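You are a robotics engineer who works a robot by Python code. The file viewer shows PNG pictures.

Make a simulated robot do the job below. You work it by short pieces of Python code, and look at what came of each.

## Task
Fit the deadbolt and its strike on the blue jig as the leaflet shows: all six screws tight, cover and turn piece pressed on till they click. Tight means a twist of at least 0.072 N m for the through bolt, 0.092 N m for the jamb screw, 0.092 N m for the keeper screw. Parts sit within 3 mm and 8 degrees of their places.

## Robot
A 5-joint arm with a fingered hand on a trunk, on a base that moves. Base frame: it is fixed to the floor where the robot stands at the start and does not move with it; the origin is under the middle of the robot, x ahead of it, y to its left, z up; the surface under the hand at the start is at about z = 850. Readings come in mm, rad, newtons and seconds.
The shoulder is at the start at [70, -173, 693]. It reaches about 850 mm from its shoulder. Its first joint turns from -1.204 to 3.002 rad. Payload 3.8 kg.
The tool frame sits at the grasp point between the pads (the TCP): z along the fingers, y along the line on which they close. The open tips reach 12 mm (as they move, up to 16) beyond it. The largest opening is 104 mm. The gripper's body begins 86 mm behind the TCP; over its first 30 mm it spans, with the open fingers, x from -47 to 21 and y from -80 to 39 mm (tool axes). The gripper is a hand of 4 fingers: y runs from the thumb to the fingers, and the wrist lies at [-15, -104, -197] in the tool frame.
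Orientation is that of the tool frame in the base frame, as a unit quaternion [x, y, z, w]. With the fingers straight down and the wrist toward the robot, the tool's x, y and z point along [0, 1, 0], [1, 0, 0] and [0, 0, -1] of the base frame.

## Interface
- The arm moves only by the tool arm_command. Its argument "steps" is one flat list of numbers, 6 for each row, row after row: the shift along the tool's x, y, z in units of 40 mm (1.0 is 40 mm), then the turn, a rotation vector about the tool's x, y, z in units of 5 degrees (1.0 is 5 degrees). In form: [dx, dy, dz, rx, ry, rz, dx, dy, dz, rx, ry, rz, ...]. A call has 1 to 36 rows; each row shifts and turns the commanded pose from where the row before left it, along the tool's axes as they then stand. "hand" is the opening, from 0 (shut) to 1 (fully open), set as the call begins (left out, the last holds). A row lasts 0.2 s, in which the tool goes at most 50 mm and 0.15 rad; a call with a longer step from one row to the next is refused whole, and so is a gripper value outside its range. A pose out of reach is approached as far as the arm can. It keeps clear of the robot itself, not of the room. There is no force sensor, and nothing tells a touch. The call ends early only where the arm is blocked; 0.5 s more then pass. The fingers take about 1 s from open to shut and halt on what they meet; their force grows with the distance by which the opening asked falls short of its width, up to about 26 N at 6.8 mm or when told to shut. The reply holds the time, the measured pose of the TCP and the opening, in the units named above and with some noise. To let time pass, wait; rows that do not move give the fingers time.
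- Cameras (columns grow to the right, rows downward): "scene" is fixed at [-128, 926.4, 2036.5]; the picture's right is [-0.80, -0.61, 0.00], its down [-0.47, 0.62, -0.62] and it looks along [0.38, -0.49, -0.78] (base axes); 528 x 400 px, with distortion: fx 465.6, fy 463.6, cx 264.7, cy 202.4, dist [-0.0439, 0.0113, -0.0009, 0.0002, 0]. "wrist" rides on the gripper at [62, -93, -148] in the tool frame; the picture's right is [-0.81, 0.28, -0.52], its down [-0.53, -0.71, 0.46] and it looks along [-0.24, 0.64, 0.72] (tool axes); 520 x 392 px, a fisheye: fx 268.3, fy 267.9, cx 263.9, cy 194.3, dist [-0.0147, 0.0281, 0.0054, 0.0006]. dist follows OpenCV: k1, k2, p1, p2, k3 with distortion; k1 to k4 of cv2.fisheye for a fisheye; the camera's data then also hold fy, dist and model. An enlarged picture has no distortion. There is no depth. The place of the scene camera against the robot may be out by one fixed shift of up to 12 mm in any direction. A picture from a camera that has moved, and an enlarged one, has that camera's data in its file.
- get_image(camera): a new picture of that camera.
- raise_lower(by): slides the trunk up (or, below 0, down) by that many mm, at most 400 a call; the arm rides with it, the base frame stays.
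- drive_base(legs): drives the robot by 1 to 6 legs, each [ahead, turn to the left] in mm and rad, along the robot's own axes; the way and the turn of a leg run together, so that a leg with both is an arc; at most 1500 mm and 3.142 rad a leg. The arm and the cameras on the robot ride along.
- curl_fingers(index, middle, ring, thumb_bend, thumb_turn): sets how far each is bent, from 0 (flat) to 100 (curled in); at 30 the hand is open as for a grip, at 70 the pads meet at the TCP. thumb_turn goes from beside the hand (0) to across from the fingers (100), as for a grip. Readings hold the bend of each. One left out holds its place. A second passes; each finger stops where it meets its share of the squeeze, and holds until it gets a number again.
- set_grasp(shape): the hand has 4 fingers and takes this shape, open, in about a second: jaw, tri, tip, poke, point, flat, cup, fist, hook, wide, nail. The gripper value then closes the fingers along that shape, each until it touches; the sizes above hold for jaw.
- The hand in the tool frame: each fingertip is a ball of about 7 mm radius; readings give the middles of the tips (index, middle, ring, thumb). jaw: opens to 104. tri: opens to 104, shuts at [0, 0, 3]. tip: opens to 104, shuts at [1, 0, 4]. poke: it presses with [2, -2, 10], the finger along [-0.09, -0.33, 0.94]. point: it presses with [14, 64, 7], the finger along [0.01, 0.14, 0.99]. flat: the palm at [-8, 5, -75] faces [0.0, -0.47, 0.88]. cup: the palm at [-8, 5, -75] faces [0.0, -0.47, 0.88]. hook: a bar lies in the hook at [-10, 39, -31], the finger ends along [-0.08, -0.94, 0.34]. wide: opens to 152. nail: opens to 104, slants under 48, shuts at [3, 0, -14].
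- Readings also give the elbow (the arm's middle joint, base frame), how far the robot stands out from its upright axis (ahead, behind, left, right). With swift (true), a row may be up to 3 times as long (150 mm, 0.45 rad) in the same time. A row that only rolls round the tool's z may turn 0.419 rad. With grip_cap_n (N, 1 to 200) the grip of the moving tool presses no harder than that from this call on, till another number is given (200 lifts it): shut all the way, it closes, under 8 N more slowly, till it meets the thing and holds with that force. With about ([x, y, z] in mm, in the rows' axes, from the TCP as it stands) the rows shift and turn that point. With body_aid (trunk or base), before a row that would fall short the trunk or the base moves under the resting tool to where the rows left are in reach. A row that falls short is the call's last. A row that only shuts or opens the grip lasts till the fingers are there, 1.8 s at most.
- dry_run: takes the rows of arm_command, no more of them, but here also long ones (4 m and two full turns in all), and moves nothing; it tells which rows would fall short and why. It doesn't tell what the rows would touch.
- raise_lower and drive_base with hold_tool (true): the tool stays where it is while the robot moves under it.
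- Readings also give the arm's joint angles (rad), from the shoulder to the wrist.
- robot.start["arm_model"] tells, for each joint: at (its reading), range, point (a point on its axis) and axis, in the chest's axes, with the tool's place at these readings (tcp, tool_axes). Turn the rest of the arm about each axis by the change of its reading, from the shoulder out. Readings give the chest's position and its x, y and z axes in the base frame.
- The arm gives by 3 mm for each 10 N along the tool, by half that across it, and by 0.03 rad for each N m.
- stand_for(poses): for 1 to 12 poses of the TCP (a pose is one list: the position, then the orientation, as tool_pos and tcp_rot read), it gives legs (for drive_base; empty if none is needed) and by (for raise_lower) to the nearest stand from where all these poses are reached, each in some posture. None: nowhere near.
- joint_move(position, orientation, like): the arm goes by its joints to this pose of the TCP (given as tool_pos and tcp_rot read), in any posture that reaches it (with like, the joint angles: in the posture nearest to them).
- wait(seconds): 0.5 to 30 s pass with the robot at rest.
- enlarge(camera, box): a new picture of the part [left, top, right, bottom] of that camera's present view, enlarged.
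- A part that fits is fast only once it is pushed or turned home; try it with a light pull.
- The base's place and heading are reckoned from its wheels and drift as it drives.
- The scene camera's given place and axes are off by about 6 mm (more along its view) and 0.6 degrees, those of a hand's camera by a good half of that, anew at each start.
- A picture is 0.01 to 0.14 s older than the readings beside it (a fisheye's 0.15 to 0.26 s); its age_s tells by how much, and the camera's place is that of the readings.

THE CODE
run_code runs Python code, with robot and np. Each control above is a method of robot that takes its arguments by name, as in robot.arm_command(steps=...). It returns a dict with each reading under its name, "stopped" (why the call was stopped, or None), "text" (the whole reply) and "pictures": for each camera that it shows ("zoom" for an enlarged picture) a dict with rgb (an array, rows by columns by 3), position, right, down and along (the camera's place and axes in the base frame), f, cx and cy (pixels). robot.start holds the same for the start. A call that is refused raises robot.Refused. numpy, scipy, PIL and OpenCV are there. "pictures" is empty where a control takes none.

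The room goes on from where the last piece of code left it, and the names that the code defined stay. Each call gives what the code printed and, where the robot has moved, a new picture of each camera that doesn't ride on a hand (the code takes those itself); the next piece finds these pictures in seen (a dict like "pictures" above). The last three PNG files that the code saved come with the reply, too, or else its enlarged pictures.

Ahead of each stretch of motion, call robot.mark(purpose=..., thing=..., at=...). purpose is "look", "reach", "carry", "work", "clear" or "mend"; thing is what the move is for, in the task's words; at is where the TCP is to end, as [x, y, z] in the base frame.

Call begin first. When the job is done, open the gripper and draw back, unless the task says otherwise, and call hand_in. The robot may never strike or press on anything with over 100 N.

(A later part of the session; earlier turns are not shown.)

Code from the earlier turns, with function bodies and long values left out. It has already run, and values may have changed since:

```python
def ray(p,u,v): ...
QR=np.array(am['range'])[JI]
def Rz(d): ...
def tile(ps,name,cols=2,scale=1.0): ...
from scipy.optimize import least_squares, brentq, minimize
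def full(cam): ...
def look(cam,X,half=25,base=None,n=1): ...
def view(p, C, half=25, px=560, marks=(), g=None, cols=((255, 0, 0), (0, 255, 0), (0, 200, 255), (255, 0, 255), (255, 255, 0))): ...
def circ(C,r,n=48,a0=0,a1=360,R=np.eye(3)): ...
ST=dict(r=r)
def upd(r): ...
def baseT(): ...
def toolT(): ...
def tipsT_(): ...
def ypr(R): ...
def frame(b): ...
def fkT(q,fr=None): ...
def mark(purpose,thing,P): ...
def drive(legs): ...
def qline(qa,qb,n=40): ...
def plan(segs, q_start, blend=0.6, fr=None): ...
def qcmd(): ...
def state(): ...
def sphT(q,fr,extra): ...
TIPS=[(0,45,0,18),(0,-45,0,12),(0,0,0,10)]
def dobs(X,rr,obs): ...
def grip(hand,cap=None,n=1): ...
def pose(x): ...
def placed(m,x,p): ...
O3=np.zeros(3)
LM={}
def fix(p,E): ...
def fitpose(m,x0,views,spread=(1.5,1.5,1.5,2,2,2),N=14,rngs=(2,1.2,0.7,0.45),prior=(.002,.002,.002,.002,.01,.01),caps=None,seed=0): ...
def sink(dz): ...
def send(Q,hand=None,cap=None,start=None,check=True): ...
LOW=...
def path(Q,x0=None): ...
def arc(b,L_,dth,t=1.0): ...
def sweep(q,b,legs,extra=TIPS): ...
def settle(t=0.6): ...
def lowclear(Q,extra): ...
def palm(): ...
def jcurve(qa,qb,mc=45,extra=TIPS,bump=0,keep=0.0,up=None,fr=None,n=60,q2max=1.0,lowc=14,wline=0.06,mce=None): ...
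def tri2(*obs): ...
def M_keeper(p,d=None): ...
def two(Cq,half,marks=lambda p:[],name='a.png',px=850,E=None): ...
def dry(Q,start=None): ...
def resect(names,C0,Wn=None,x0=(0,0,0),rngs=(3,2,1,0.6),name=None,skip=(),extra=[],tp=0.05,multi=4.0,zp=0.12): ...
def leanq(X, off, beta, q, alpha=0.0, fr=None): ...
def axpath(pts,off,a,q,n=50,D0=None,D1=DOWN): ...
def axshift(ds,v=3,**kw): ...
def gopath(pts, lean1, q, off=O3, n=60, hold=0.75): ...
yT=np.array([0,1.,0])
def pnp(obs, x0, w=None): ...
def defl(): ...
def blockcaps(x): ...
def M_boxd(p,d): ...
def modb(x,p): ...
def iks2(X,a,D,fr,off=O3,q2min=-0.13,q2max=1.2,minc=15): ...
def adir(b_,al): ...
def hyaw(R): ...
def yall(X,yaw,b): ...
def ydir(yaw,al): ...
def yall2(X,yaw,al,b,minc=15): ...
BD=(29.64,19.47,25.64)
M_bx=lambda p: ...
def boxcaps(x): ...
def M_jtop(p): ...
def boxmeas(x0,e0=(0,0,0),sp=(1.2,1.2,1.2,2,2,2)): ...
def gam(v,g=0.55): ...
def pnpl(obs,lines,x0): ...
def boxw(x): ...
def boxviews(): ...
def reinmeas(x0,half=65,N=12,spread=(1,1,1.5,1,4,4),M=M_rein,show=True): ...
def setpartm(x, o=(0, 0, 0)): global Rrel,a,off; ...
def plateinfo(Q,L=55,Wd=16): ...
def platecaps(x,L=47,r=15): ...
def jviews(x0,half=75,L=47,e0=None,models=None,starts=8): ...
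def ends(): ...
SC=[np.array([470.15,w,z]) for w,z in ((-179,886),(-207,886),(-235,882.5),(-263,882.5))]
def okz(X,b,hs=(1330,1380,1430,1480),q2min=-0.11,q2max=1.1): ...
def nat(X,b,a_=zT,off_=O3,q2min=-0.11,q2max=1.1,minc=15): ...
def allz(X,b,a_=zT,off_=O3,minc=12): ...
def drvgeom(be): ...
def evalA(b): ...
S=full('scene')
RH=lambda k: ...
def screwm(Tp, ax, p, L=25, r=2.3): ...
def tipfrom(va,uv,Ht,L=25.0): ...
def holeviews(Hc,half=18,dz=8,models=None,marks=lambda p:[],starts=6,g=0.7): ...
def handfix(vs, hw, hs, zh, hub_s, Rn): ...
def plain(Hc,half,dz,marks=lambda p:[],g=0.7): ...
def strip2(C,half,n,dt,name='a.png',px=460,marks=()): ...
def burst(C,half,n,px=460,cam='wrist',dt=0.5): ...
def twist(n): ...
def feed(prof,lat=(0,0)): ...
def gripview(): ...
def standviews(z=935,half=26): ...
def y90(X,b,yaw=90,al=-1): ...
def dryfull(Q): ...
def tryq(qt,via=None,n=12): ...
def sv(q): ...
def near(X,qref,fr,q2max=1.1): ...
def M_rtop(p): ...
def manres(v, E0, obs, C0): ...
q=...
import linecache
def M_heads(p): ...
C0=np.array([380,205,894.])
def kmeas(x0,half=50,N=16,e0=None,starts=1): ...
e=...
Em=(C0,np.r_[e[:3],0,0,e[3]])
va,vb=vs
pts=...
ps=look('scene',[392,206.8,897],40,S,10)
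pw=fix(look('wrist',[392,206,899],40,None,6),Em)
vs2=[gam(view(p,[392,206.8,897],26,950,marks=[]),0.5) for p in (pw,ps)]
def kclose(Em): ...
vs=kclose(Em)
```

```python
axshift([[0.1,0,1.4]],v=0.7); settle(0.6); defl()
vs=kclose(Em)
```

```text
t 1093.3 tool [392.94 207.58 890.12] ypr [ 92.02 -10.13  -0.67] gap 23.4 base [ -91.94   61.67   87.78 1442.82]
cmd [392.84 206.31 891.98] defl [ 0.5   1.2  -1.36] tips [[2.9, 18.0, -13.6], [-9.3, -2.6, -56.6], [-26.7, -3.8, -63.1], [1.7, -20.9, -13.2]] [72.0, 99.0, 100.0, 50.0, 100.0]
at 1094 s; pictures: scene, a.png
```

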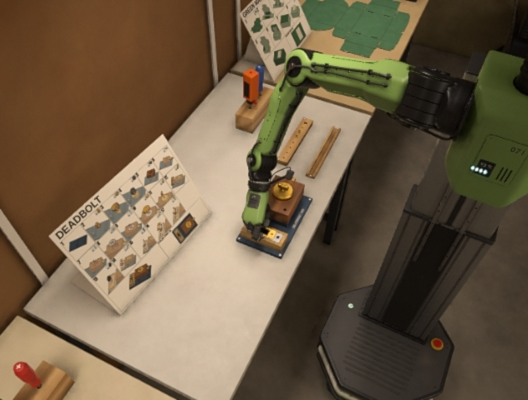

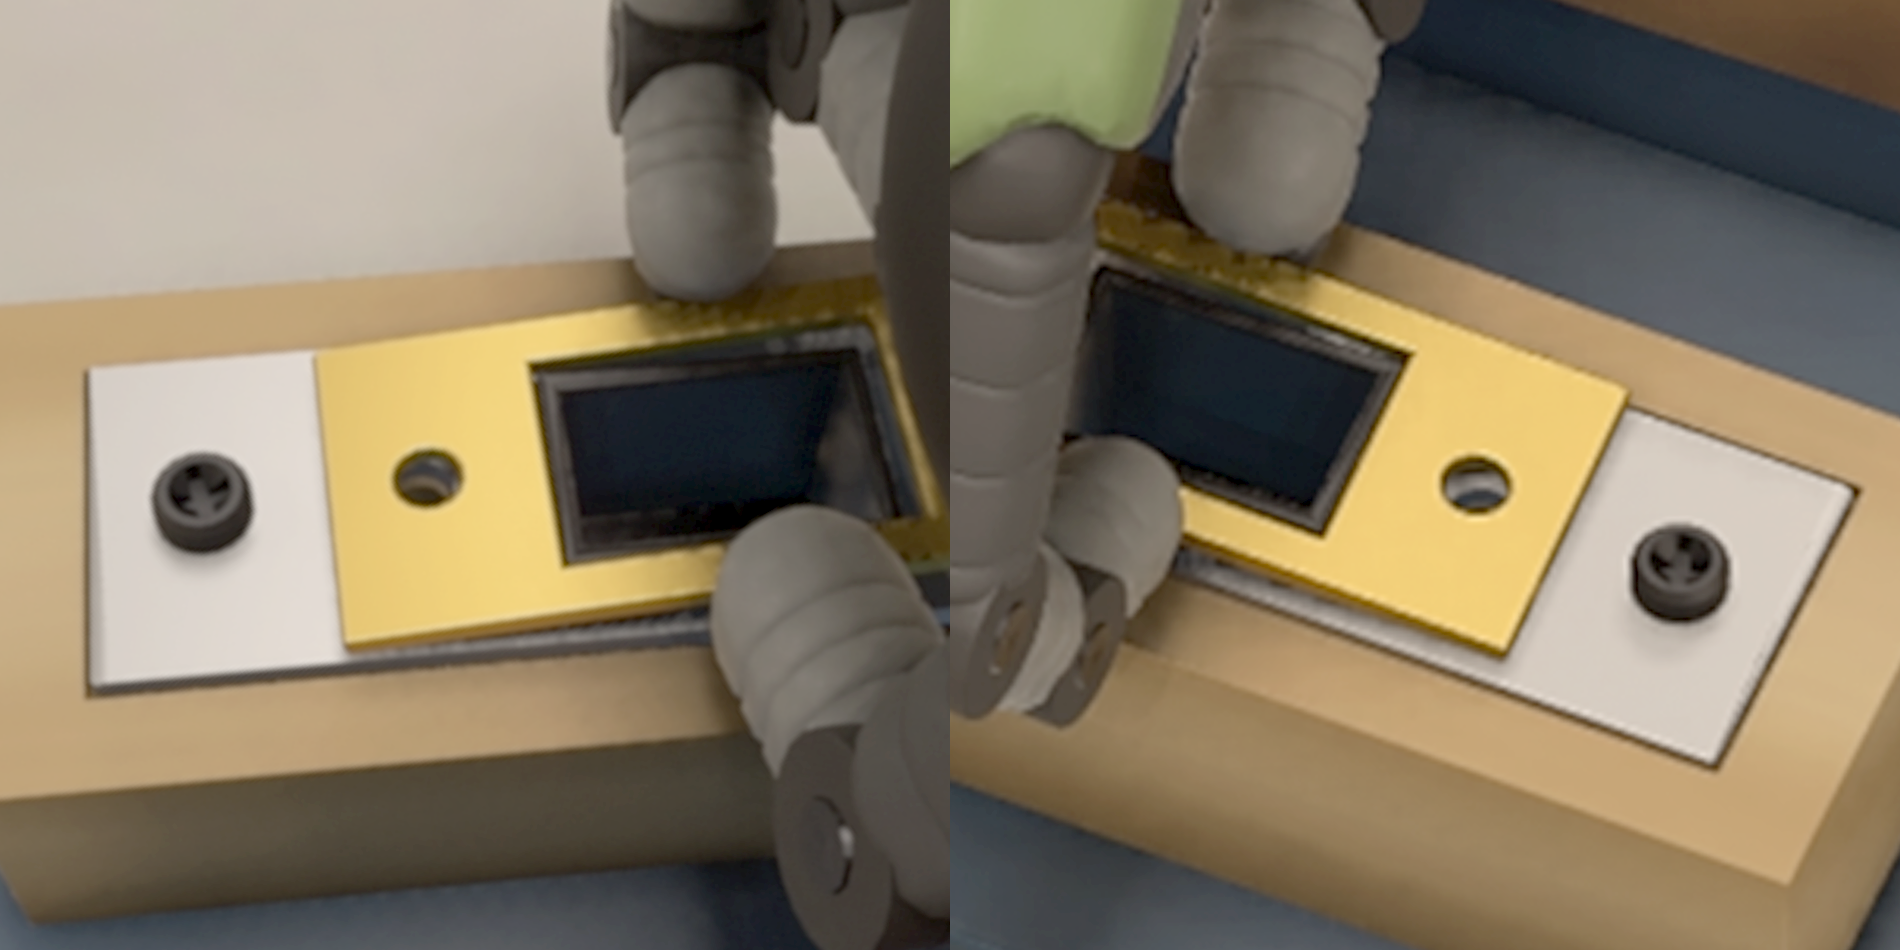

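```python
def ktri(vs,rein,pts,Em):
    va,vb=vs
    # move the wrist view's place so that the reinforcer's corners and the screw head fall right
    Xs=[np.array(X) for X in ((334.96,223.25,894.2),(334.96,191.4,894.2),(345.2,206.9,898.3))]
    rays=[ray(va,*uv) for uv in rein]
    def f(z):
        dR=Rz(z[3]); return np.r_[np.concatenate([np.cross(X-(Xs[2]+dR@(va['position']-Xs[2])+z[:3]),dR@r) for X,r in zip(Xs,rays)]),z[:3]*0.05,z[3]*0.3]
    z=least_squares(f,np.zeros(4)).x; print('corr',z.round(2),np.abs(f(z)).max().round(2)); dR=Rz(z[3])
    v2=dict(va); v2.update(position=Xs[2]+dR@(va['position']-Xs[2])+z[:3],right=dR@va['right'],down=dR@va['down'],along=dR@va['along'])
    o={}
    for k,(a_,b_) in pts.items():
        X,e_=tri2((v2,a_),(vb,(b_[0]-950,b_[1]))); print(k,X.round(2),np.round(e_[0],2)); o[k]=X
    return v2,o
v2,o=ktri(vs,[(89,370),(91,686),(202,490)],{'k +w':((315,354),(1503,650)),'k -w':((346,643),(1628,391)),'hole':((428,477),(1476,486)),'win +w':((527,362),(1325,536)),'win -w':((564,567),(1414,353))},Em)
vb=vs[1]
obs=[(v2,(-34.7,14.85,0),(315,354)),(v2,(-34.7,-14.85,0),(346,643)),(v2,(-26,0,0),(428,477)),(v2,(-15.9,10.85,0),(527,362)),(v2,(-15.9,-10.85,0),(564,567)),(v2,(15.9,10.85,0),(879,309)),(v2,(15.9,-10.85,0),(943,517)),
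 (vb,(-34.7,14.85,0),(553,650)),(vb,(-34.7,-14.85,0),(678,391)),(vb,(-26,0,0),(526,486)),(vb,(-15.9,10.85,0),(375,536)),(vb,(-15.9,-10.85,0),(464,353))]
xp=pnp(obs,[391,207,899,1,0,-3])
```

```text
corr [-1.04  1.16 -1.8   0.03] 0.09
k +w [356.07 221.22 896.78] 0.3
k -w [356.68 191.63 897.38] 0.14
hole [364.93 206.66 897.79] 0.18
win +w [374.85 217.25 898.47] 0.22
win -w [375.43 196.16 898.73] 0.1
pnp [390.99 207.14 899.57   1.16  -1.08  -4.04] res [ 0.3 -0.1  0.1  0.   0.3  0.   0.2 -0.3  0.   0.2  0.1 -0.  -0.4 -0.1  0.3  0.   0.2 -0.1  0.1 -0.   0.   0.5  0.3 -0.1]
at 1094 s; pictures: none, as the robot has not moved
```

```python
axshift([[-0.25,-0.1,-1.8]],v=0.7); settle(0.6); defl()
vs=kclose(Em)
```

```text
t 1094.5 tool [390.47 205.42 890.02] ypr [ 91.55 -10.25  -0.73] gap 23.4 base [ -91.96   61.57   87.78 1442.82]
cmd [392.58 206.19 890.18] defl [-1.98 -0.59 -0.06] tips [[2.9, 18.0, -13.6], [-9.3, -2.6, -56.6], [-26.7, -3.8, -63.1], [1.7, -20.9, -13.2]] [72.0, 99.0, 100.0, 50.0, 100.0]
at 1095 s; pictures: scene, a.png
```

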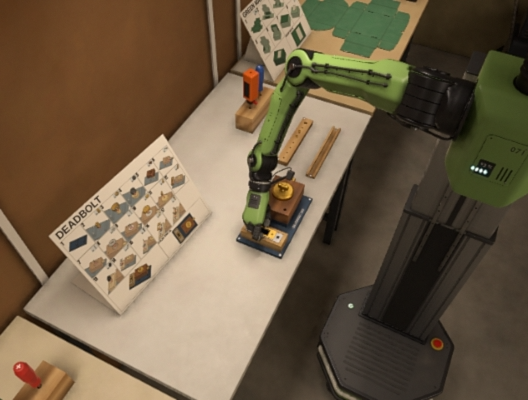

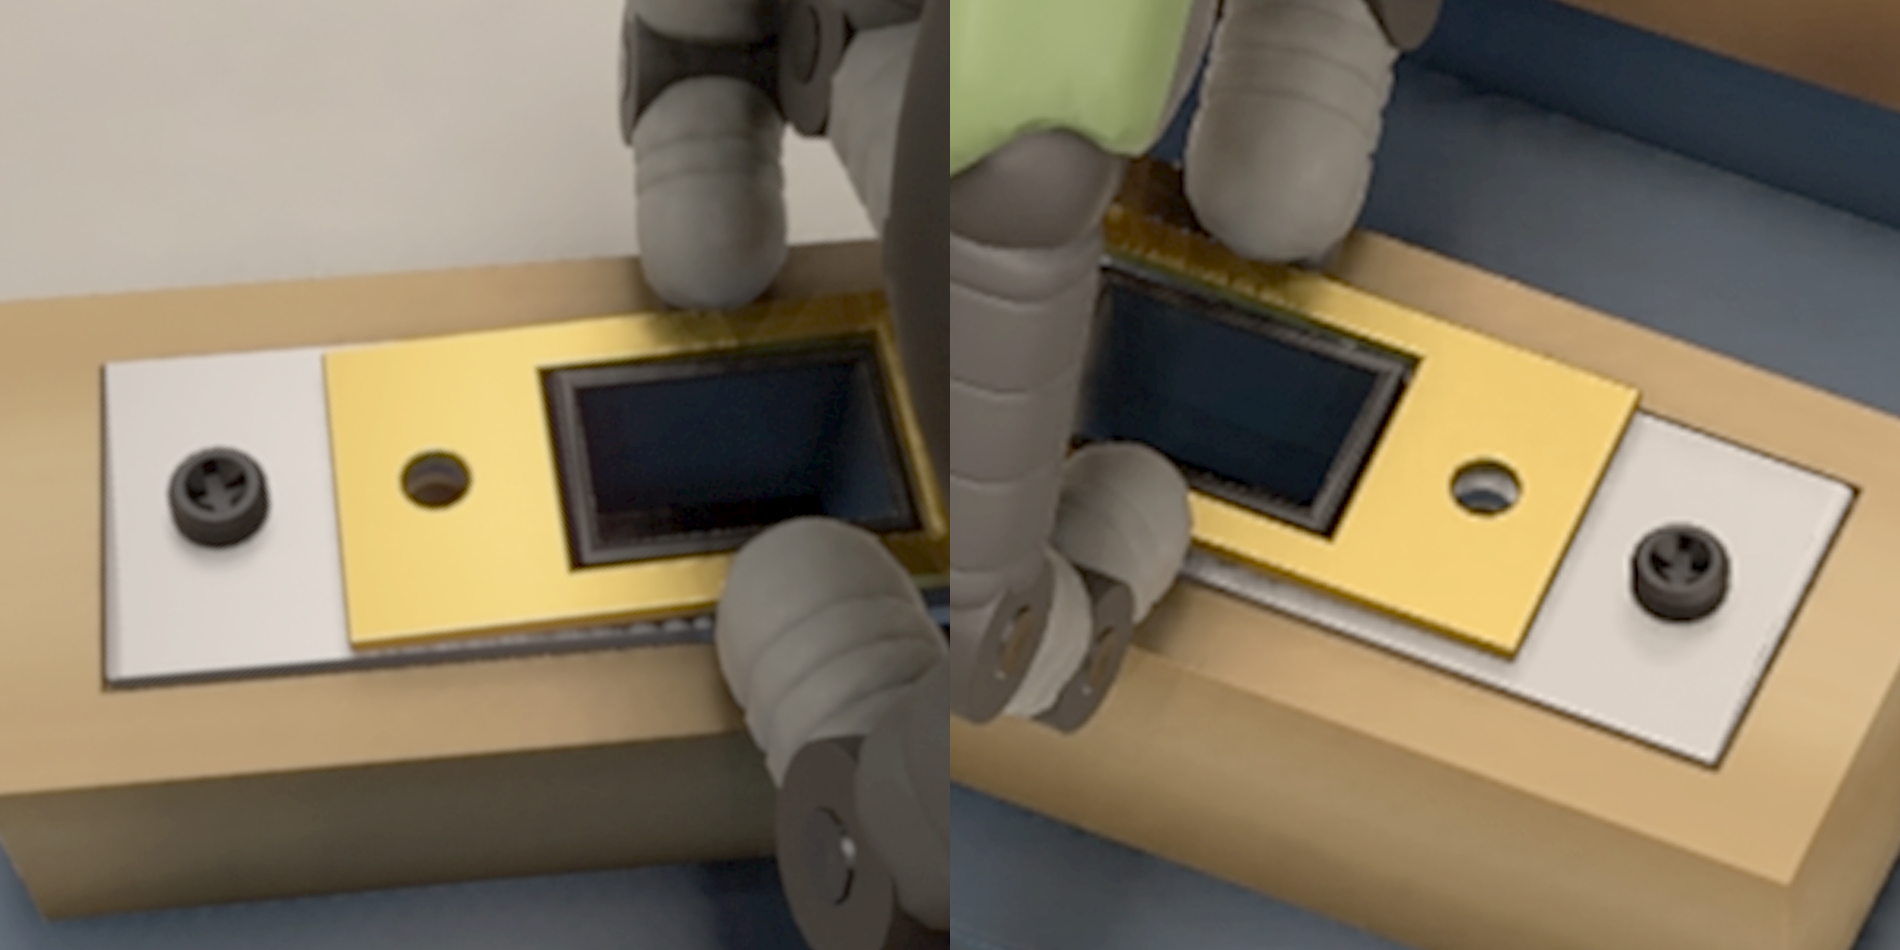

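```python
v2,o=ktri(vs,[(106,366),(107,681),(218,485)],{'k +w':((326,354),(1513,652)),'k -w':((352,643),(1638,390)),'hole':((436,479),(1486,488)),'win +w':((537,368),(1335,540)),'win -w':((570,573),(1425,357))},Em)
vb=vs[1]
obs=[(v2,(-34.7,14.85,0),(326,354)),(v2,(-34.7,-14.85,0),(352,643)),(v2,(-26,0,0),(436,479)),(v2,(-15.9,10.85,0),(537,368)),(v2,(-15.9,-10.85,0),(570,573)),(v2,(15.9,10.85,0),(884,324)),(v2,(15.9,-10.85,0),(943,533)),
 (vb,(-34.7,14.85,0),(563,652)),(vb,(-34.7,-14.85,0),(688,390)),(vb,(-26,0,0),(536,488)),(vb,(-15.9,10.85,0),(385,540)),(vb,(-15.9,-10.85,0),(475,357))]
xp=pnp(obs,[391,207,899,1,0,-3]); C,Rp=pose(xp); print([(C+Rp@[s*26,0,0]).round(2) for s in(-1,1)])
```

```text
corr [-2.48  1.   -1.91  0.09] 0.12
k +w [355.39 220.97 896.59] 0.14
k -w [355.84 191.25 897.49] 0.17
hole [364.14 206.32 897.5 ] 0.15
win +w [374.16 216.84 897.73] 0.14
win -w [374.54 195.72 898.03] 0.12
pnp [390.21 206.68 898.24   0.93  -1.36  -1.87] res [ 0.  -0.1  0.1 -0.   0.2  0.1  0.1 -0.2  0.1  0.1  0.2  0.1 -0.  -0.2  0.2 -0.1  0.2  0.1  0.1  0.  -0.   0.5  0.2 -0. ]
[array([364.23, 206.24, 897.4 ]), array([416.19, 207.12, 899.08])]
at 1095 s; pictures: none, as the robot has not moved
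```

```python
mark('clear','keeper',[392,206,1000])
grip(36/104,n=3); settle(0.6); defl()
vs=kclose(Em)
```

```text
t 1096.5 tool [390.73 205.68 890.12] ypr [ 91.55 -10.25  -0.73] gap 35.2 base [ -91.96   61.57   87.78 1442.82]
[[2.1, 25.0, -12.8], [-9.2, -3.6, -48.8], [-25.3, -7.0, -56.2], [1.4, -27.4, -13.7]] [67.0, 93.0, 95.0, 46.0, 100.0]
cmd [392.58 206.19 890.18] defl [-1.86 -0.52 -0.06] tips [[2.1, 25.0, -12.8], [-9.2, -3.6, -48.8], [-25.3, -7.0, -56.2], [1.4, -27.4, -13.7]] [67.0, 93.0, 95.0, 46.0, 100.0]
at 1097 s; pictures: scene, a.png
```

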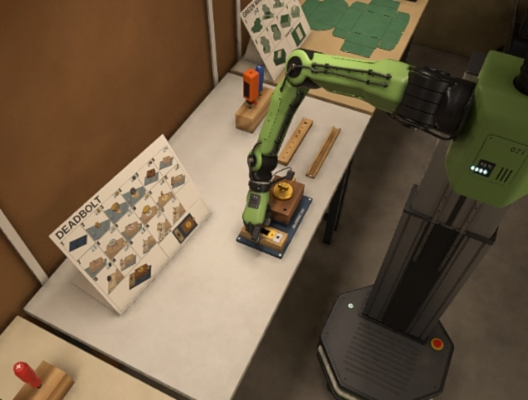

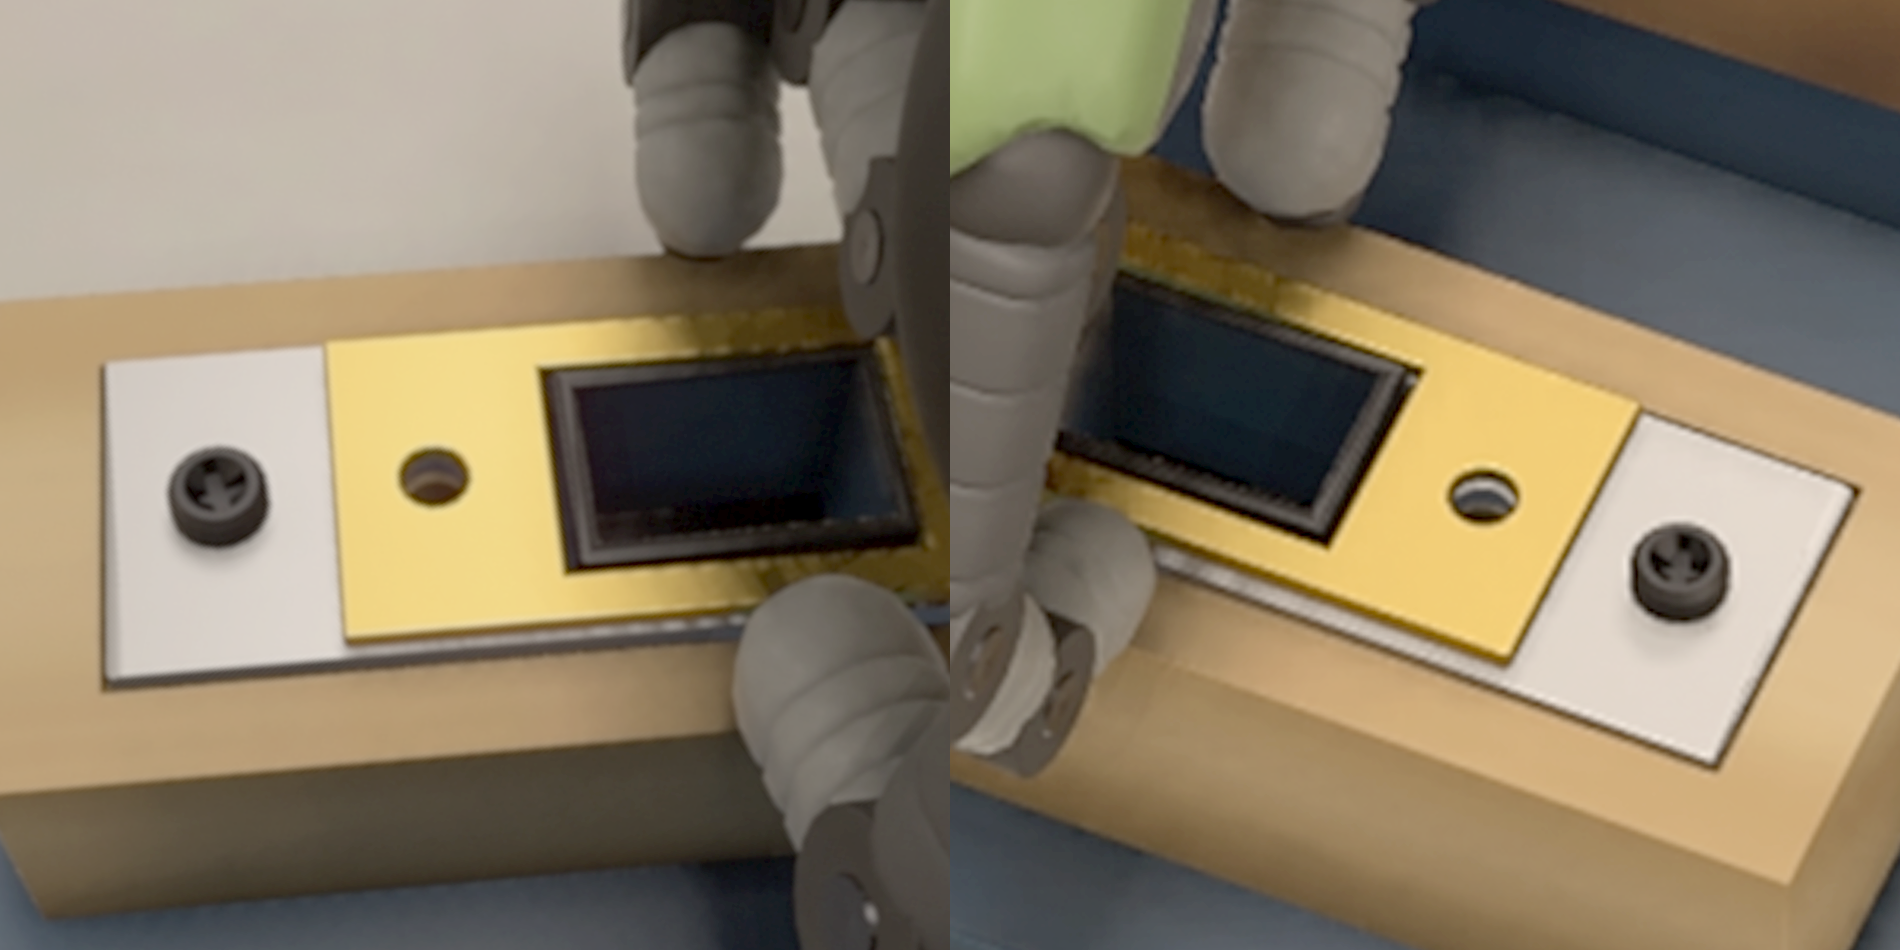

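```python
v2,o=ktri(vs,[(106,366),(107,681),(218,485)],{'k +w':((327,343),(1505,658)),'k -w':((346,637),(1637,406)),'hole':((434,477),(1483,496)),'win +w':((537,368),(1329,548)),'win -w':((564,574),(1424,371))},Em)
vb=vs[1]
obs=[(v2,(-34.7,14.85,0),(327,343)),(v2,(-34.7,-14.85,0),(346,637)),(v2,(-26,0,0),(434,477)),(v2,(-15.9,10.85,0),(537,368)),(v2,(-15.9,-10.85,0),(564,574)),(v2,(15.9,10.85,0),(878,345)),(v2,(15.9,-10.85,0),(930,545)),
 (vb,(-34.7,14.85,0),(555,658)),(vb,(-34.7,-14.85,0),(687,406)),(vb,(-26,0,0),(533,496)),(vb,(-15.9,10.85,0),(379,548)),(vb,(-15.9,-10.85,0),(474,371))]
xp=pnp(obs,[391,207,899,1,0,-3]); C,Rp=pose(xp); print([(C+Rp@[s*26,0,0]).round(2) for s in(-1,1)])
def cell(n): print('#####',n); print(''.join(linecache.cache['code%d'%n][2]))
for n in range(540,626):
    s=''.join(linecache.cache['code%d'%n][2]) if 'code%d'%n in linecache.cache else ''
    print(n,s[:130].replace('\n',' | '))
```

```text
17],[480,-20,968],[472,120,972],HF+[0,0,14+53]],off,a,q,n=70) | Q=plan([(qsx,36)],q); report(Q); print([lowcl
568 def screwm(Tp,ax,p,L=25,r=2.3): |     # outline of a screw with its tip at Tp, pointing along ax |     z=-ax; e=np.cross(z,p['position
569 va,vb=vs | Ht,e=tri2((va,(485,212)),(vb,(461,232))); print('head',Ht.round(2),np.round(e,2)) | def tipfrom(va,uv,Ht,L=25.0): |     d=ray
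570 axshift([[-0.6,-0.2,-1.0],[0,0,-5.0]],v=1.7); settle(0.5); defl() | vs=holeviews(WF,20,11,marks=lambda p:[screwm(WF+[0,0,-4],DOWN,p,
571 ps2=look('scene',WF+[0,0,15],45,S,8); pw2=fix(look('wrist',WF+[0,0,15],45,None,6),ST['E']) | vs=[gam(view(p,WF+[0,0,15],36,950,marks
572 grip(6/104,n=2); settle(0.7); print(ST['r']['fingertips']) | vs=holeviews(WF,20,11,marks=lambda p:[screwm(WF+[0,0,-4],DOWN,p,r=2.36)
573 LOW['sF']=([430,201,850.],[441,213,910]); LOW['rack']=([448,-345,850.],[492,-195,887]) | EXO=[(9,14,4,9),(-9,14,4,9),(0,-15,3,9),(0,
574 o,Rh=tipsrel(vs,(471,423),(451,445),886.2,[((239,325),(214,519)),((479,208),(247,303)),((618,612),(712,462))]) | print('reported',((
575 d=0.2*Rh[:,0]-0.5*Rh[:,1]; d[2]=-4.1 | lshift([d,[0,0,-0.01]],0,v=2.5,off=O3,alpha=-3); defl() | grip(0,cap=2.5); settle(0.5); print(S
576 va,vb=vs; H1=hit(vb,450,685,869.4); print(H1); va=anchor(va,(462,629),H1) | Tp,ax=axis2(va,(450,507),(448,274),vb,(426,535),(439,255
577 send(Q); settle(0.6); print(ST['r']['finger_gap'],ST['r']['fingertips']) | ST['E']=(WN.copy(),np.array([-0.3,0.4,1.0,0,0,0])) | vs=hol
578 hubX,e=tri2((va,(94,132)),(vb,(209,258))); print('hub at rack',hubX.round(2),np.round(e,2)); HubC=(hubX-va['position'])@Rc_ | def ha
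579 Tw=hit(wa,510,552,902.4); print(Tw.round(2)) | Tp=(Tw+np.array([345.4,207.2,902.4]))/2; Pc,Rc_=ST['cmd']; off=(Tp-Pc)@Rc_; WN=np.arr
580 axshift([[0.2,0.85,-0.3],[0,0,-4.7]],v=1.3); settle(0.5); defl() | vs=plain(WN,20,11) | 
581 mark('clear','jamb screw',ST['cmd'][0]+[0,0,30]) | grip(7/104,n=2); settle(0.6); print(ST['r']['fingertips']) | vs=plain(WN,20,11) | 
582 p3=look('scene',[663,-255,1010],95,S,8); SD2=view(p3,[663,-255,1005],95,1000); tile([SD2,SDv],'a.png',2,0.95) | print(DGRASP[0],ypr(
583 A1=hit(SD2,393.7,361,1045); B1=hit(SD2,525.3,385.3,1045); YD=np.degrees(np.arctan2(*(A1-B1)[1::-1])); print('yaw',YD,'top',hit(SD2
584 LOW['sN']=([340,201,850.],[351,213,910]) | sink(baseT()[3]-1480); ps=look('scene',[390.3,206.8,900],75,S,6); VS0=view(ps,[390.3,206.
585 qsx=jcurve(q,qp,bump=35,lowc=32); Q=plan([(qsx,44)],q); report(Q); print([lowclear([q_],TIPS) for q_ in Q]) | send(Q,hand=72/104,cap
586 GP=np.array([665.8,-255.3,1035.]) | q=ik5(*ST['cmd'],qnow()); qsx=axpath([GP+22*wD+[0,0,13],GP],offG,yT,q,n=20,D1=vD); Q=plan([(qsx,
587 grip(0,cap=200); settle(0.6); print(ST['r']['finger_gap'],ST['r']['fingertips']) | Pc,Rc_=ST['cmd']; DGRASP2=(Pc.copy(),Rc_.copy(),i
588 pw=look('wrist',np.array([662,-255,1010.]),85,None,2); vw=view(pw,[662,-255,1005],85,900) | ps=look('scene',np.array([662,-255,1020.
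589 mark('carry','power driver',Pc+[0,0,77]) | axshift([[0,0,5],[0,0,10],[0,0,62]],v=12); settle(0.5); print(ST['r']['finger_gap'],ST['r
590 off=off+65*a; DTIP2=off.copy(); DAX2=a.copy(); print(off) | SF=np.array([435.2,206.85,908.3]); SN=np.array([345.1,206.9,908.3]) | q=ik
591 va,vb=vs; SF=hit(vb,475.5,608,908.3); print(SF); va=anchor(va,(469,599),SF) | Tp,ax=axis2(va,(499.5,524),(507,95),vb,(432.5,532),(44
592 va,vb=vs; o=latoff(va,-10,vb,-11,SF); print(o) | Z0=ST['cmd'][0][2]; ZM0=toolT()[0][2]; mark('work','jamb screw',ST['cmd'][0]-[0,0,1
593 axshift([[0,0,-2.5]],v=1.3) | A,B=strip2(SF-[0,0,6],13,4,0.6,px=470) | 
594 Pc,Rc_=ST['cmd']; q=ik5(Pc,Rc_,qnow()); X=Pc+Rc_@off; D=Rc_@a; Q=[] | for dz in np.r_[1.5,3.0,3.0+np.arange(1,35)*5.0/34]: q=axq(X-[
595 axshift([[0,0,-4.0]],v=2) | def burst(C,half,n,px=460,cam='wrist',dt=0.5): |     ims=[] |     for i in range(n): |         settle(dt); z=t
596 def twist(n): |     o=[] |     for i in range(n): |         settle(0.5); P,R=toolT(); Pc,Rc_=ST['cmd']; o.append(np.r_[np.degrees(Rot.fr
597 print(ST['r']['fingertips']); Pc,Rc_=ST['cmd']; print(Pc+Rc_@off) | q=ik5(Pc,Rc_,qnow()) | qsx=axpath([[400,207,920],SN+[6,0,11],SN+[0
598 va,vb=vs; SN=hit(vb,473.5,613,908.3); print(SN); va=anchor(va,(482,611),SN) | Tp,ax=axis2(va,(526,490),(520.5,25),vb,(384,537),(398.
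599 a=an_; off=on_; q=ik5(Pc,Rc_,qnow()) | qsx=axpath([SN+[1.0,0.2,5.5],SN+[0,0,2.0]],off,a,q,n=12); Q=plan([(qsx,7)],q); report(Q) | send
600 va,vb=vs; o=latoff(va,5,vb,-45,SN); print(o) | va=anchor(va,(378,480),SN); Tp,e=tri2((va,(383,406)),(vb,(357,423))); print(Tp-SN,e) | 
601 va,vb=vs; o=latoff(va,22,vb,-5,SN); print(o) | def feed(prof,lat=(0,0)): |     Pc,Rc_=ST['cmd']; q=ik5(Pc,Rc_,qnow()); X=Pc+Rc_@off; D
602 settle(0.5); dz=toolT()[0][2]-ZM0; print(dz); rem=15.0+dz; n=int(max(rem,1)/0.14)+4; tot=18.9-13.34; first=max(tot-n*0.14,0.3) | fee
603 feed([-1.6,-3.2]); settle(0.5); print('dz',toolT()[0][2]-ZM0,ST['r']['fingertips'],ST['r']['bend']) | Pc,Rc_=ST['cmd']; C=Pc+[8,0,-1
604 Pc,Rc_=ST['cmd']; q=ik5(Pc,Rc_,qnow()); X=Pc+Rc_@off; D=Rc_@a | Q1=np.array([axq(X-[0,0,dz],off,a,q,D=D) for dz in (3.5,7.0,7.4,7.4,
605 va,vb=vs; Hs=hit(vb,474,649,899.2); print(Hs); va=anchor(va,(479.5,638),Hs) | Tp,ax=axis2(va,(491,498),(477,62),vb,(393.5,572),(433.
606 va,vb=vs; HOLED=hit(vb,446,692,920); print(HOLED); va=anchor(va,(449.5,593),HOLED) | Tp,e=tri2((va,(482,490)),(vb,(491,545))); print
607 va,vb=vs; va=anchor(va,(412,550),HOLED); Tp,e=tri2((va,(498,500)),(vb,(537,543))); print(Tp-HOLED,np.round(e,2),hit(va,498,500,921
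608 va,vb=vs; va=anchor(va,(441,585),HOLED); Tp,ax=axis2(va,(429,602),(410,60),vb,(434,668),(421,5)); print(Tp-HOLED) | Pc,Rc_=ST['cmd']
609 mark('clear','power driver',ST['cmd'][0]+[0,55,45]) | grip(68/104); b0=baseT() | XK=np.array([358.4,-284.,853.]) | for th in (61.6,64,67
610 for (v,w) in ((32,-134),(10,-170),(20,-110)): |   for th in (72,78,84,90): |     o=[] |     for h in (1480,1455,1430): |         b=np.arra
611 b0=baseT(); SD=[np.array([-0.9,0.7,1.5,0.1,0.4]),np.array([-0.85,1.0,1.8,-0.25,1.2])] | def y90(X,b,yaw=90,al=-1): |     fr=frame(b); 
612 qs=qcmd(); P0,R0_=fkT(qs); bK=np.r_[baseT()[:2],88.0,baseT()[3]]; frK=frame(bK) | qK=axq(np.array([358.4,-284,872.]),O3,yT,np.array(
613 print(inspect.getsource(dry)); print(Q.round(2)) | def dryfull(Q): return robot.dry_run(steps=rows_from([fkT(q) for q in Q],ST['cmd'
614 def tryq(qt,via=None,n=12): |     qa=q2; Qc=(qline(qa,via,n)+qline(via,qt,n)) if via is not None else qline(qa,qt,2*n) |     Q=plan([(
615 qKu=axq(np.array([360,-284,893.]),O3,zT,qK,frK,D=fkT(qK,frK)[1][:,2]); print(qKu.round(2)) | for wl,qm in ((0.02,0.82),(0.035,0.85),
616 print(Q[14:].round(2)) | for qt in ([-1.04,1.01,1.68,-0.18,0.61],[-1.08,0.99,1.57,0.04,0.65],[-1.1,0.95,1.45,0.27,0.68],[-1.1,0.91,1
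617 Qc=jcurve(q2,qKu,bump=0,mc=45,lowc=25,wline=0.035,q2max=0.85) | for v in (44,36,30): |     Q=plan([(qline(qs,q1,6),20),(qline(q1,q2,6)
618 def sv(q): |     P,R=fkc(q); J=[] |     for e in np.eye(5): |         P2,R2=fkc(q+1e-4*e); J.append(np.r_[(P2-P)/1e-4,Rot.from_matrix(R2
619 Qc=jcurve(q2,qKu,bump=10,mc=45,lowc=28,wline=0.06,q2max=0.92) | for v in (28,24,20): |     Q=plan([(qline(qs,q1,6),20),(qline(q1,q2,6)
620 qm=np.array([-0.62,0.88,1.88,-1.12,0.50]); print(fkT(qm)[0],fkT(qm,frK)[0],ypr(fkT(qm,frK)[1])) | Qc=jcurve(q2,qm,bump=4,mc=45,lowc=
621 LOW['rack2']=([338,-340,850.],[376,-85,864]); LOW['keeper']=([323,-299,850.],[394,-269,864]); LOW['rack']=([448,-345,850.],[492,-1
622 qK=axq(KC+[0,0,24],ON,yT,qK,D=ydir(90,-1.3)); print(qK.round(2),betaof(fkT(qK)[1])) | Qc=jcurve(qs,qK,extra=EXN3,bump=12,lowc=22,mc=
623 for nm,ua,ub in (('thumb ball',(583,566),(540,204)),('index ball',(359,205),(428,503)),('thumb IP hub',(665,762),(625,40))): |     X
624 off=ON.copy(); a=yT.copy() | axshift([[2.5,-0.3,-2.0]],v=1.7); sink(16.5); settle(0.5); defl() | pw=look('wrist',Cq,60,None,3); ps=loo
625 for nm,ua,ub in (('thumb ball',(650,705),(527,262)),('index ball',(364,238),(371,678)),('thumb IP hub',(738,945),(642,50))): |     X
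at 1097 s; pictures: none, as the robot has not moved
```

```python
print(xp.round(2),[(C+Rp@[s*26,0,0]).round(2) for s in(-1,1)]); XKEEP=xp.copy()
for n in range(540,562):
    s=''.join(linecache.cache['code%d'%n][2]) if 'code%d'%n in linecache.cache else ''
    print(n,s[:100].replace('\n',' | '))
```

```text
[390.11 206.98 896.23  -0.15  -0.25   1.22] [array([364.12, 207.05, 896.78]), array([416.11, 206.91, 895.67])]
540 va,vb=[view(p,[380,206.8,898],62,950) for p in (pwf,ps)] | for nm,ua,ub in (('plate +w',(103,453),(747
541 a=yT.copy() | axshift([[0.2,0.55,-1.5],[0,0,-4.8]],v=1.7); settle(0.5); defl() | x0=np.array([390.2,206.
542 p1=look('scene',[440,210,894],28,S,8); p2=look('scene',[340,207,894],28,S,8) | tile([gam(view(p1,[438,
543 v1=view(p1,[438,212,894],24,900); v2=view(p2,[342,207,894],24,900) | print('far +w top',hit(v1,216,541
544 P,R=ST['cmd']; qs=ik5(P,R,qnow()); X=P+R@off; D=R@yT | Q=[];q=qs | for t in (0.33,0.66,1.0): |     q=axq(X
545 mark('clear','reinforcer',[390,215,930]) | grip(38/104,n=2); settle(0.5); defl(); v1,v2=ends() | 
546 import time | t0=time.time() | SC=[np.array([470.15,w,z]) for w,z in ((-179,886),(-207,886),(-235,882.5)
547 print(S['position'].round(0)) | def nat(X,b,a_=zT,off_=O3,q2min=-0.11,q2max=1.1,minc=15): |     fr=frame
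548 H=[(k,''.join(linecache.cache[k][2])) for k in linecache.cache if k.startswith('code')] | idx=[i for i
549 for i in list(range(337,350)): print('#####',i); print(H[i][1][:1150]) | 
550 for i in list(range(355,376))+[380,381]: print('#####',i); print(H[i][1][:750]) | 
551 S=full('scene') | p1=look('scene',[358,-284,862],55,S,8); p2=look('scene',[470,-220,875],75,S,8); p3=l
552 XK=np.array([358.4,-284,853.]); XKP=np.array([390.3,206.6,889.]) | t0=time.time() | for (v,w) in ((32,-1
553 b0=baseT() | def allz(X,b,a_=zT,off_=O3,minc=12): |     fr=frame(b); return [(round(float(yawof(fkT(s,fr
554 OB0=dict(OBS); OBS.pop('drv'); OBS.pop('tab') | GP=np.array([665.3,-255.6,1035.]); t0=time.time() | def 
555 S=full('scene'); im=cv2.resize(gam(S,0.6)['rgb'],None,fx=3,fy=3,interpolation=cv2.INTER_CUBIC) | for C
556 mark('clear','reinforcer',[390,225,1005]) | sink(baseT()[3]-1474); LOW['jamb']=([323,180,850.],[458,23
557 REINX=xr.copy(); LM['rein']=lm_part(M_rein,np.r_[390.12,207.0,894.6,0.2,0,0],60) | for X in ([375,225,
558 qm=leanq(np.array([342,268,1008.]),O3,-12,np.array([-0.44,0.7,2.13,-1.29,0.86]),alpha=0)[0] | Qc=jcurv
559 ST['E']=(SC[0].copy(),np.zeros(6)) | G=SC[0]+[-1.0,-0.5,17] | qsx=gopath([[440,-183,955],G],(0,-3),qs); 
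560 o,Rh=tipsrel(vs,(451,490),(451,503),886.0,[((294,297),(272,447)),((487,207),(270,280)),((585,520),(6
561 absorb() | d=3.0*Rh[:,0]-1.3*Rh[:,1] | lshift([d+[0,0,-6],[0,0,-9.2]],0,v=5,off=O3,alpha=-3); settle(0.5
at 1097 s; pictures: none, as the robot has not moved
```

```python
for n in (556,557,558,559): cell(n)
for k in ('keeper','sF','sN'): LOW.pop(k)
LM.pop('keeper'); LM.pop('ks2')
b0=baseT(); print(b0); qs=qcmd(); print(qs.round(2))
for L_ in (355,365,375): print(arc(b0,-L_,0))
print(q.round(2))
```

```text
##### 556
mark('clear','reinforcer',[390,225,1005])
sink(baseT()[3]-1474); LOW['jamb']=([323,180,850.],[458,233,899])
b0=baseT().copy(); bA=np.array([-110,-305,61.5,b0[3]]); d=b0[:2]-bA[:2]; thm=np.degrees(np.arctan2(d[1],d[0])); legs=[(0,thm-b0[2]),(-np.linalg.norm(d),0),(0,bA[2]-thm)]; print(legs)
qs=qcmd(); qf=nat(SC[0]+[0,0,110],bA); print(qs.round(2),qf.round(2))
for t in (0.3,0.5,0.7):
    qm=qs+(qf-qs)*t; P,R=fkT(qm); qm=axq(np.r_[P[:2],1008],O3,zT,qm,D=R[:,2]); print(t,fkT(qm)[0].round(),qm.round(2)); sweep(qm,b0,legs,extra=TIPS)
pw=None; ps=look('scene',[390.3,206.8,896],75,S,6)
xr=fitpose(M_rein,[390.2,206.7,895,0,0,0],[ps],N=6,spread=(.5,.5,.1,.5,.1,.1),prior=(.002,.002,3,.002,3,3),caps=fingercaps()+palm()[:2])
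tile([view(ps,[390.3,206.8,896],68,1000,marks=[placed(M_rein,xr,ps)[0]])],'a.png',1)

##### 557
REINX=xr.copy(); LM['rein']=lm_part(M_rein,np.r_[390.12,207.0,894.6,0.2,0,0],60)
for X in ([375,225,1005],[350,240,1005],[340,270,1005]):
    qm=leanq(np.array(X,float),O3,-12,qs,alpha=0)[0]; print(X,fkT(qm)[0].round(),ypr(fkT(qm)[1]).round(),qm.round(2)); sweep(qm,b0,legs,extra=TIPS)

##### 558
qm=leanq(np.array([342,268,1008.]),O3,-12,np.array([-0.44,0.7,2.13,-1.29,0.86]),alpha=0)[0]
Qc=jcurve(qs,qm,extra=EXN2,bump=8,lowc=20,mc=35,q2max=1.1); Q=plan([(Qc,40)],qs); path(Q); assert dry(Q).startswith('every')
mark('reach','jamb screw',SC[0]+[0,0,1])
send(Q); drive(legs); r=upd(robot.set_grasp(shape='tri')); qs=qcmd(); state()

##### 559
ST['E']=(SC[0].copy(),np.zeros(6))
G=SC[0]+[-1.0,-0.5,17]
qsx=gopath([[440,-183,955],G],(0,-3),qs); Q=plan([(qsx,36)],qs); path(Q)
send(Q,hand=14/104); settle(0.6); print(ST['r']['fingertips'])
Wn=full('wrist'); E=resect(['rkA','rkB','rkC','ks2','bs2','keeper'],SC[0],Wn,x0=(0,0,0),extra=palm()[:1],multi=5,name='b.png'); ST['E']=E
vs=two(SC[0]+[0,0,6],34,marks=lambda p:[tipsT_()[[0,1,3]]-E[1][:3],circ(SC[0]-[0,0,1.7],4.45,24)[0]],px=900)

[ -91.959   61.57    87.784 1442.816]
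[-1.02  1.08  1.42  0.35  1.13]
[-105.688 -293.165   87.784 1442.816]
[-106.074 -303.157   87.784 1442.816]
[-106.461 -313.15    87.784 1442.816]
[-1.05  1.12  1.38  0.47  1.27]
at 1097 s; pictures: scene
```

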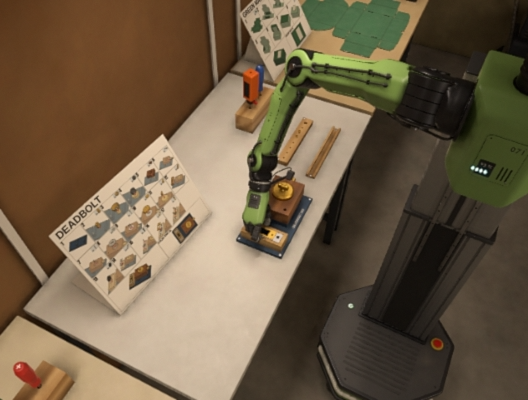

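```python
bA=np.array([-105.5,-304,61.6,b0[3]]); legs=[(-366,0),(0,61.6-b0[2])]
frA=frame(bA); Pc,Rc_=ST['cmd']
qf,y=leanq(SC[2]+[0,0,130],O3,0,np.array([-0.3,0.65,1.6,-0.9,1.05]),alpha=-3,fr=frA); print(qf.round(2),y,fkT(qf)[0].round())
EXK0=[(2,25,-13,9),(1,-27,-14,9),(0,46,-25,11),(0,-50,-24,11),(-30,5,-32,11)]
up=axpath([Pc+[0,0,6],Pc+[0,2,14]],O3,yT,qs,n=8,D1=Rc_@yT); print(up[-1].round(2))
Qc=jcurve(up[-1],qf,extra=EXK0,bump=12,lowc=22,mc=40,q2max=1.1,wline=0.06)
for v in (34,28,24):
    Q=plan([(up,7),(Qc,v)],qs); t=dry(Q); print(v,len(Q),t[:150])
    if t.startswith('every'): break
path(Q); print([lowclear([q_],EXK0) for q_ in Q]); sweep(qf,b0,legs,extra=TIPS)
```

```text
[-0.1   0.71  1.88 -2.    1.85] -44.83760040568075 [ 394.  378. 1012.]
[-1.05  1.13  1.39  0.46  1.22]
34 27 every row is in reach
[[ 392.   206.1  892.2   91.2  -11.1   -0.5    1.1]
 [ 392.   206.3  895.5   91.3  -12.2   -0.6    1.1]
 [ 392.   207.   899.    91.3  -13.4   -0.7    1.1]
 [ 391.7  208.8  901.8   91.2  -14.3   -0.7    1.1]
 [ 389.6  216.3  901.4   90.1  -13.9   -0.8    1.1]
 [ 384.9  232.2  898.9   87.6  -11.9   -1.     1.1]
 [ 379.6  251.4  898.1   83.9   -9.3   -1.2    1.1]
 [ 375.3  269.2  900.4   79.8   -6.5   -1.5    1.1]
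 [ 372.6  284.5  905.3   75.3   -3.8   -1.9    1.1]
 [ 371.7  297.   912.6   70.3   -1.1   -2.2    1.1]
 [ 372.5  306.6  921.4   65.2    1.4   -2.7    1.1]
 [ 374.8  313.5  930.9   59.9    3.6   -3.2    1.1]
 [ 378.   318.2  940.6   54.6    5.4   -3.7    1.1]
 [ 382.   321.3  950.1   49.1    7.    -4.3    1. ]
 [ 386.2  323.2  959.1   43.5    8.2   -4.9    1. ]
 [ 390.5  324.4  967.4   37.8    9.2   -5.4    1. ]
 [ 394.4  325.2  974.8   32.1    9.8   -5.9    1. ]
 [ 397.9  326.1  981.3   26.3   10.1   -6.2    0.9]
 [ 400.6  327.6  986.8   20.6   10.1   -6.4    0.9]
 [ 402.6  329.9  991.5   14.8    9.8   -6.5    0.9]
 [ 403.6  333.3  995.4    9.     9.4   -6.3    0.9]
 [ 403.6  338.3  998.8    3.3    8.7   -5.9    0.8]
 [ 402.7  345.1 1001.9   -2.3    7.9   -5.2    0.8]
 [ 400.7  353.9 1005.    -7.9    7.    -4.3    0.8]
 [ 398.   364.2 1008.2  -13.1    6.1   -3.2    0.7]
 [ 395.2  373.5 1011.1  -17.1    5.3   -2.2    0.7]
 [ 394.   377.5 1012.4  -18.7    5.1   -1.7    0.7]]
[-3.7, -3.4, -2.7, -0.9, 6.6, 5.5, 5.2, 10.5, 21.9, 32.6, 45.2, 57.5, 68.9, 79.3, 88.8, 97.5, 105.6, 113.2, 120.6, 128.2, 135.4, 142.6, 150.9, 157.1, 164.6, 171.7, 174.9]
sweep (133, 'drv') low 31 end [-106.1 -304.2   61.6 1442.8]
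at 1097 s; pictures: scene
```

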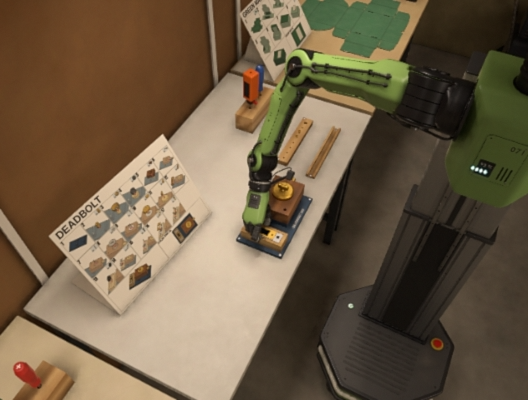

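```python
hU=1480.; bU=np.r_[b0[:3],hU]; frU=frame(bU); bA=np.array([-106.1,-304.2,61.6,hU]); frA=frame(bA)
for k in (2,3):
    q_,y=leanq(SC[k],O3,0,np.array([-0.3,0.65,1.6,-0.9,1.05]),alpha=-3,fr=frame(np.r_[bA[:3],1420])); print(k,q_.round(2),round(y,1))
qf,y=leanq(SC[2]+[0,0,128],O3,0,np.array([-0.3,0.65,1.6,-0.9,1.05]),alpha=-3,fr=frA); print(qf.round(2),y,fkT(qf,frU)[0].round())
qS,y=leanq(SC[2]+[0,0,15],O3,0,np.array([-0.3,0.65,1.6,-0.9,1.05]),alpha=-3,fr=frame(np.r_[bA[:3],1420]))
def near2(X,qref,fr,w=8):
    def f(q): P,R=fkT(q,fr); return np.r_[(P-X)*[0.15,0.15,1],(q-qref)*w]
    return least_squares(f,qref,bounds=(QR[:,0]+0.08,QR[:,1]-0.05)).x
qf=near2(SC[2]+[0,0,128],qS*0.75+qs*0.25,frA,20); P,R=fkT(qf,frA); print(qf.round(2),P.round(),ypr(R).round(),fkT(qf,frU)[0].round())
sweep(qf,bU,legs,extra=TIPS)
Qc=jcurve(qs,qf,extra=EXK0,bump=12,lowc=25,mc=40,q2max=1.1,wline=0.06,fr=frU)
Q=plan([(Qc,30)],qs); print(dry(Q)[:200])
for q_ in Q: P,R=fkT(q_,frU); X,rr=sphT(q_,frU,EXK0); print(P.round(),ypr(R).round(),q_.round(2),dobs(X[-5:],rr[-5:],LOW).min().round())
```

```text
2 [-0.46  0.77  1.73 -0.95  1.35] 11.3
3 [-0.56  0.85  1.74 -0.87  1.44] 13.0
[-0.16  0.69  1.82 -1.81  1.81] -36.50567104192589 [ 395.  378. 1010.]
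[-0.62  1.06  1.89 -0.81  1.35] [ 483. -218. 1010.] [32.  9.  1.] [ 399.  399. 1010.]
sweep (110, 'drv') low 23 end [-106.1 -304.2   61.6 1480. ]
every row is in reach
[391. 215. 926.] [91. -9. -0.] [-1.02  1.08  1.44  0.31  1.13] 11.0
[388. 235. 927.] [89. -6. -1.] [-0.99  1.09  1.51  0.18  1.13] 29.0
[385. 258. 930.] [87. -3. -1.] [-0.96  1.1   1.58  0.04  1.14] 37.0
[384. 279. 936.] [85. -0. -1.] [-0.93  1.1   1.66 -0.12  1.14] 46.0
[384. 299. 945.] [82.  3. -1.] [-0.89  1.11  1.72 -0.27  1.15] 61.0
[385. 316. 956.] [79.  6. -2.] [-0.85  1.11  1.79 -0.42  1.16] 77.0
[388. 332. 968.] [75.  9. -2.] [-0.81  1.1   1.84 -0.56  1.18] 95.0
[392. 347. 982.] [70. 10. -2.] [-0.76  1.1   1.88 -0.69  1.21] 114.0
[396. 363. 994.] [65. 11. -1.] [-0.71  1.09  1.91 -0.78  1.24] 132.0
[ 398.  379. 1003.] [61. 10.  1.] [-0.67  1.07  1.91 -0.82  1.29] 148.0
[ 399.  393. 1008.] [59.  9.  4.] [-0.63  1.06  1.9  -0.82  1.33] 160.0
[ 399.  399. 1010.] [58.  8.  5.] [-0.62  1.06  1.89 -0.81  1.35] 164.0
at 1097 s; pictures: scene
```

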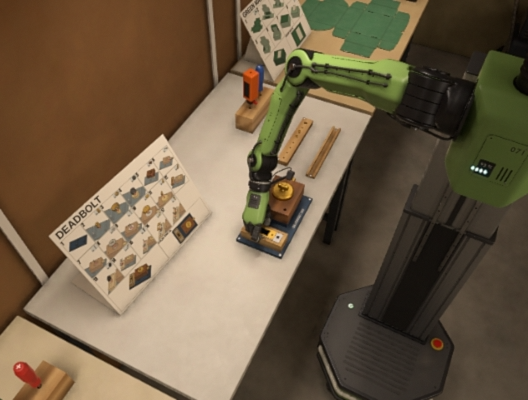

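```python
mark('clear','keeper',[399,399,1010])
sink(baseT()[3]-hU); qs=qcmd()
Q=plan([(Qc,30)],qs); assert dry(Q).startswith('every')
mark('reach','keeper screw',SC[2]+[-2.5,-2.7,0])
send(Q); assert toolT()[0][2]>1004
drive(legs); r=upd(robot.set_grasp(shape='tri')); qs=qcmd(); state(); print(qs.round(2))
dzT=baseT()[3]-1420; G=SC[2]+[-2.0,-2.0,20+dzT]
qsx=gopath([G],(0,-3),qs,n=30); Q=plan([(qsx,28)],qs); path(Q); print(dry(Q))
```

```text
t 1098.2 tool [393.53 206.45 926.62] ypr [ 91.55 -10.25  -0.73] gap 35.2 base [ -91.9    62.37   87.78 1480.02]
t 1101.2 tool [ 398.87  400.43 1009.52] ypr [57.94  8.09  4.9 ] gap 35.2 base [ -92.31   62.35   87.78 1480.02]
base [-105.416 -304.437   61.378 1480.316]
t 1106.1 tool [ 485.04 -218.26 1010.52] ypr [31.43  9.58  0.56] gap 100.3 base [-105.42 -303.93   61.41 1480.32]
[-0.62  1.06  1.89 -0.81  1.34]
from lean -4.4 -8.5 yaw -> 3.3
[[ 483.1 -220.2 1007.3   30.1    9.3    0.4    1. ]
 [ 482.3 -221.6 1004.    26.7    8.9   -0.     1. ]
 [ 481.5 -222.5 1001.7   22.1    8.5   -0.6    1. ]
 [ 480.5 -223.5  999.    17.5    7.8   -1.     0.9]
 [ 479.5 -224.6  996.    12.9    7.    -1.3    0.9]
 [ 478.4 -225.7  992.9    8.4    6.1   -1.4    0.8]
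 [ 477.3 -227.   989.6    3.8    5.1   -1.3    0.8]
 [ 476.  -228.4  985.8   -0.7    4.2   -1.1    0.8]
 [ 473.7 -230.8  979.3   -3.8    3.4   -0.6    0.8]
 [ 471.  -234.   970.8   -2.2    3.    -0.1    0.8]
 [ 468.9 -236.1  965.1    1.7    3.     0.1    0.8]
 [ 468.2 -237.   962.8    3.3    3.     0.2    0.8]]
every row is in reach
at 1106 s; pictures: scene
```

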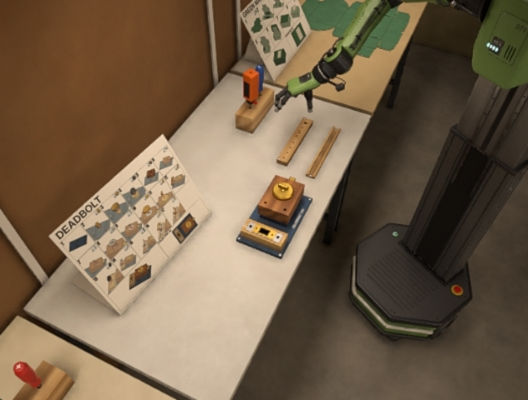

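```python
S=full('scene'); ps=look('scene',[390.3,206.8,897],75,S,8)
xk=fitpose(M_keeper,[390.1,207.0,896.2,0,0,0],[ps],N=6,spread=(.5,.5,.01,.5,.01,.01),prior=(.002,.002,30,.002,30,30),caps=[])
VK0=view(ps,[390.3,206.8,896],62,1200,marks=[placed(M_keeper,xk,ps)[0]]); tile([VK0],'b.png',1)
qG=qsx[-1]; Q=plan([(qline(qs,qG,20),28)],qs); print(len(Q)); assert dry(Q).startswith('every')
send(Q,hand=14/104); sink(dzT); settle(0.6); print(ST['r']['fingertips'])
Wn=full('wrist'); E=resect(['rkA','rkB','rkC','bs2'],SC[2],Wn,x0=(0,0,0),extra=palm()[:1],multi=5,name='c.png'); ST['E']=E
vs=two(SC[2]+[0,0,6],34,marks=lambda p:[tipsT_()[[0,1,3]]-E[1][:3],circ(SC[2]-[0,0,1.7],4.45,24)[0]],px=900)
```

```text
score 0.939 [390.5  206.33 896.2   -0.6    0.     0.  ]
  score 0.938 [390.48 206.34 896.2   -0.55  -0.     0.  ]
  score 0.937 [390.49 206.31 896.19  -0.52  -0.01   0.  ]
8
t 1108.3 tool [ 468.78 -237.97  961.42] ypr [3.38 3.12 0.44] gap 15.9 base [-105.44 -304.02   61.4  1480.32]
t 1109.5 tool [ 469.19 -237.44  903.52] ypr [3.38 3.12 0.44] gap 15.9 base [-106.28 -305.18   61.4  1419.22]
[[7.2, 14.2, 4.3], [-8.3, 13.5, 4.1], [-25.0, -6.5, -54.5], [0.5, -15.3, 3.0]]
resect [ 1.07  2.57  0.5   0.01 -0.01 -0.26] scores [0.67, 0.65, 0.65, 0.59] {'rkA': 0.66, 'rkB': 0.64, 'rkC': 0.72}
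at 1110 s; pictures: scene, b.png, c.png, a.png
```

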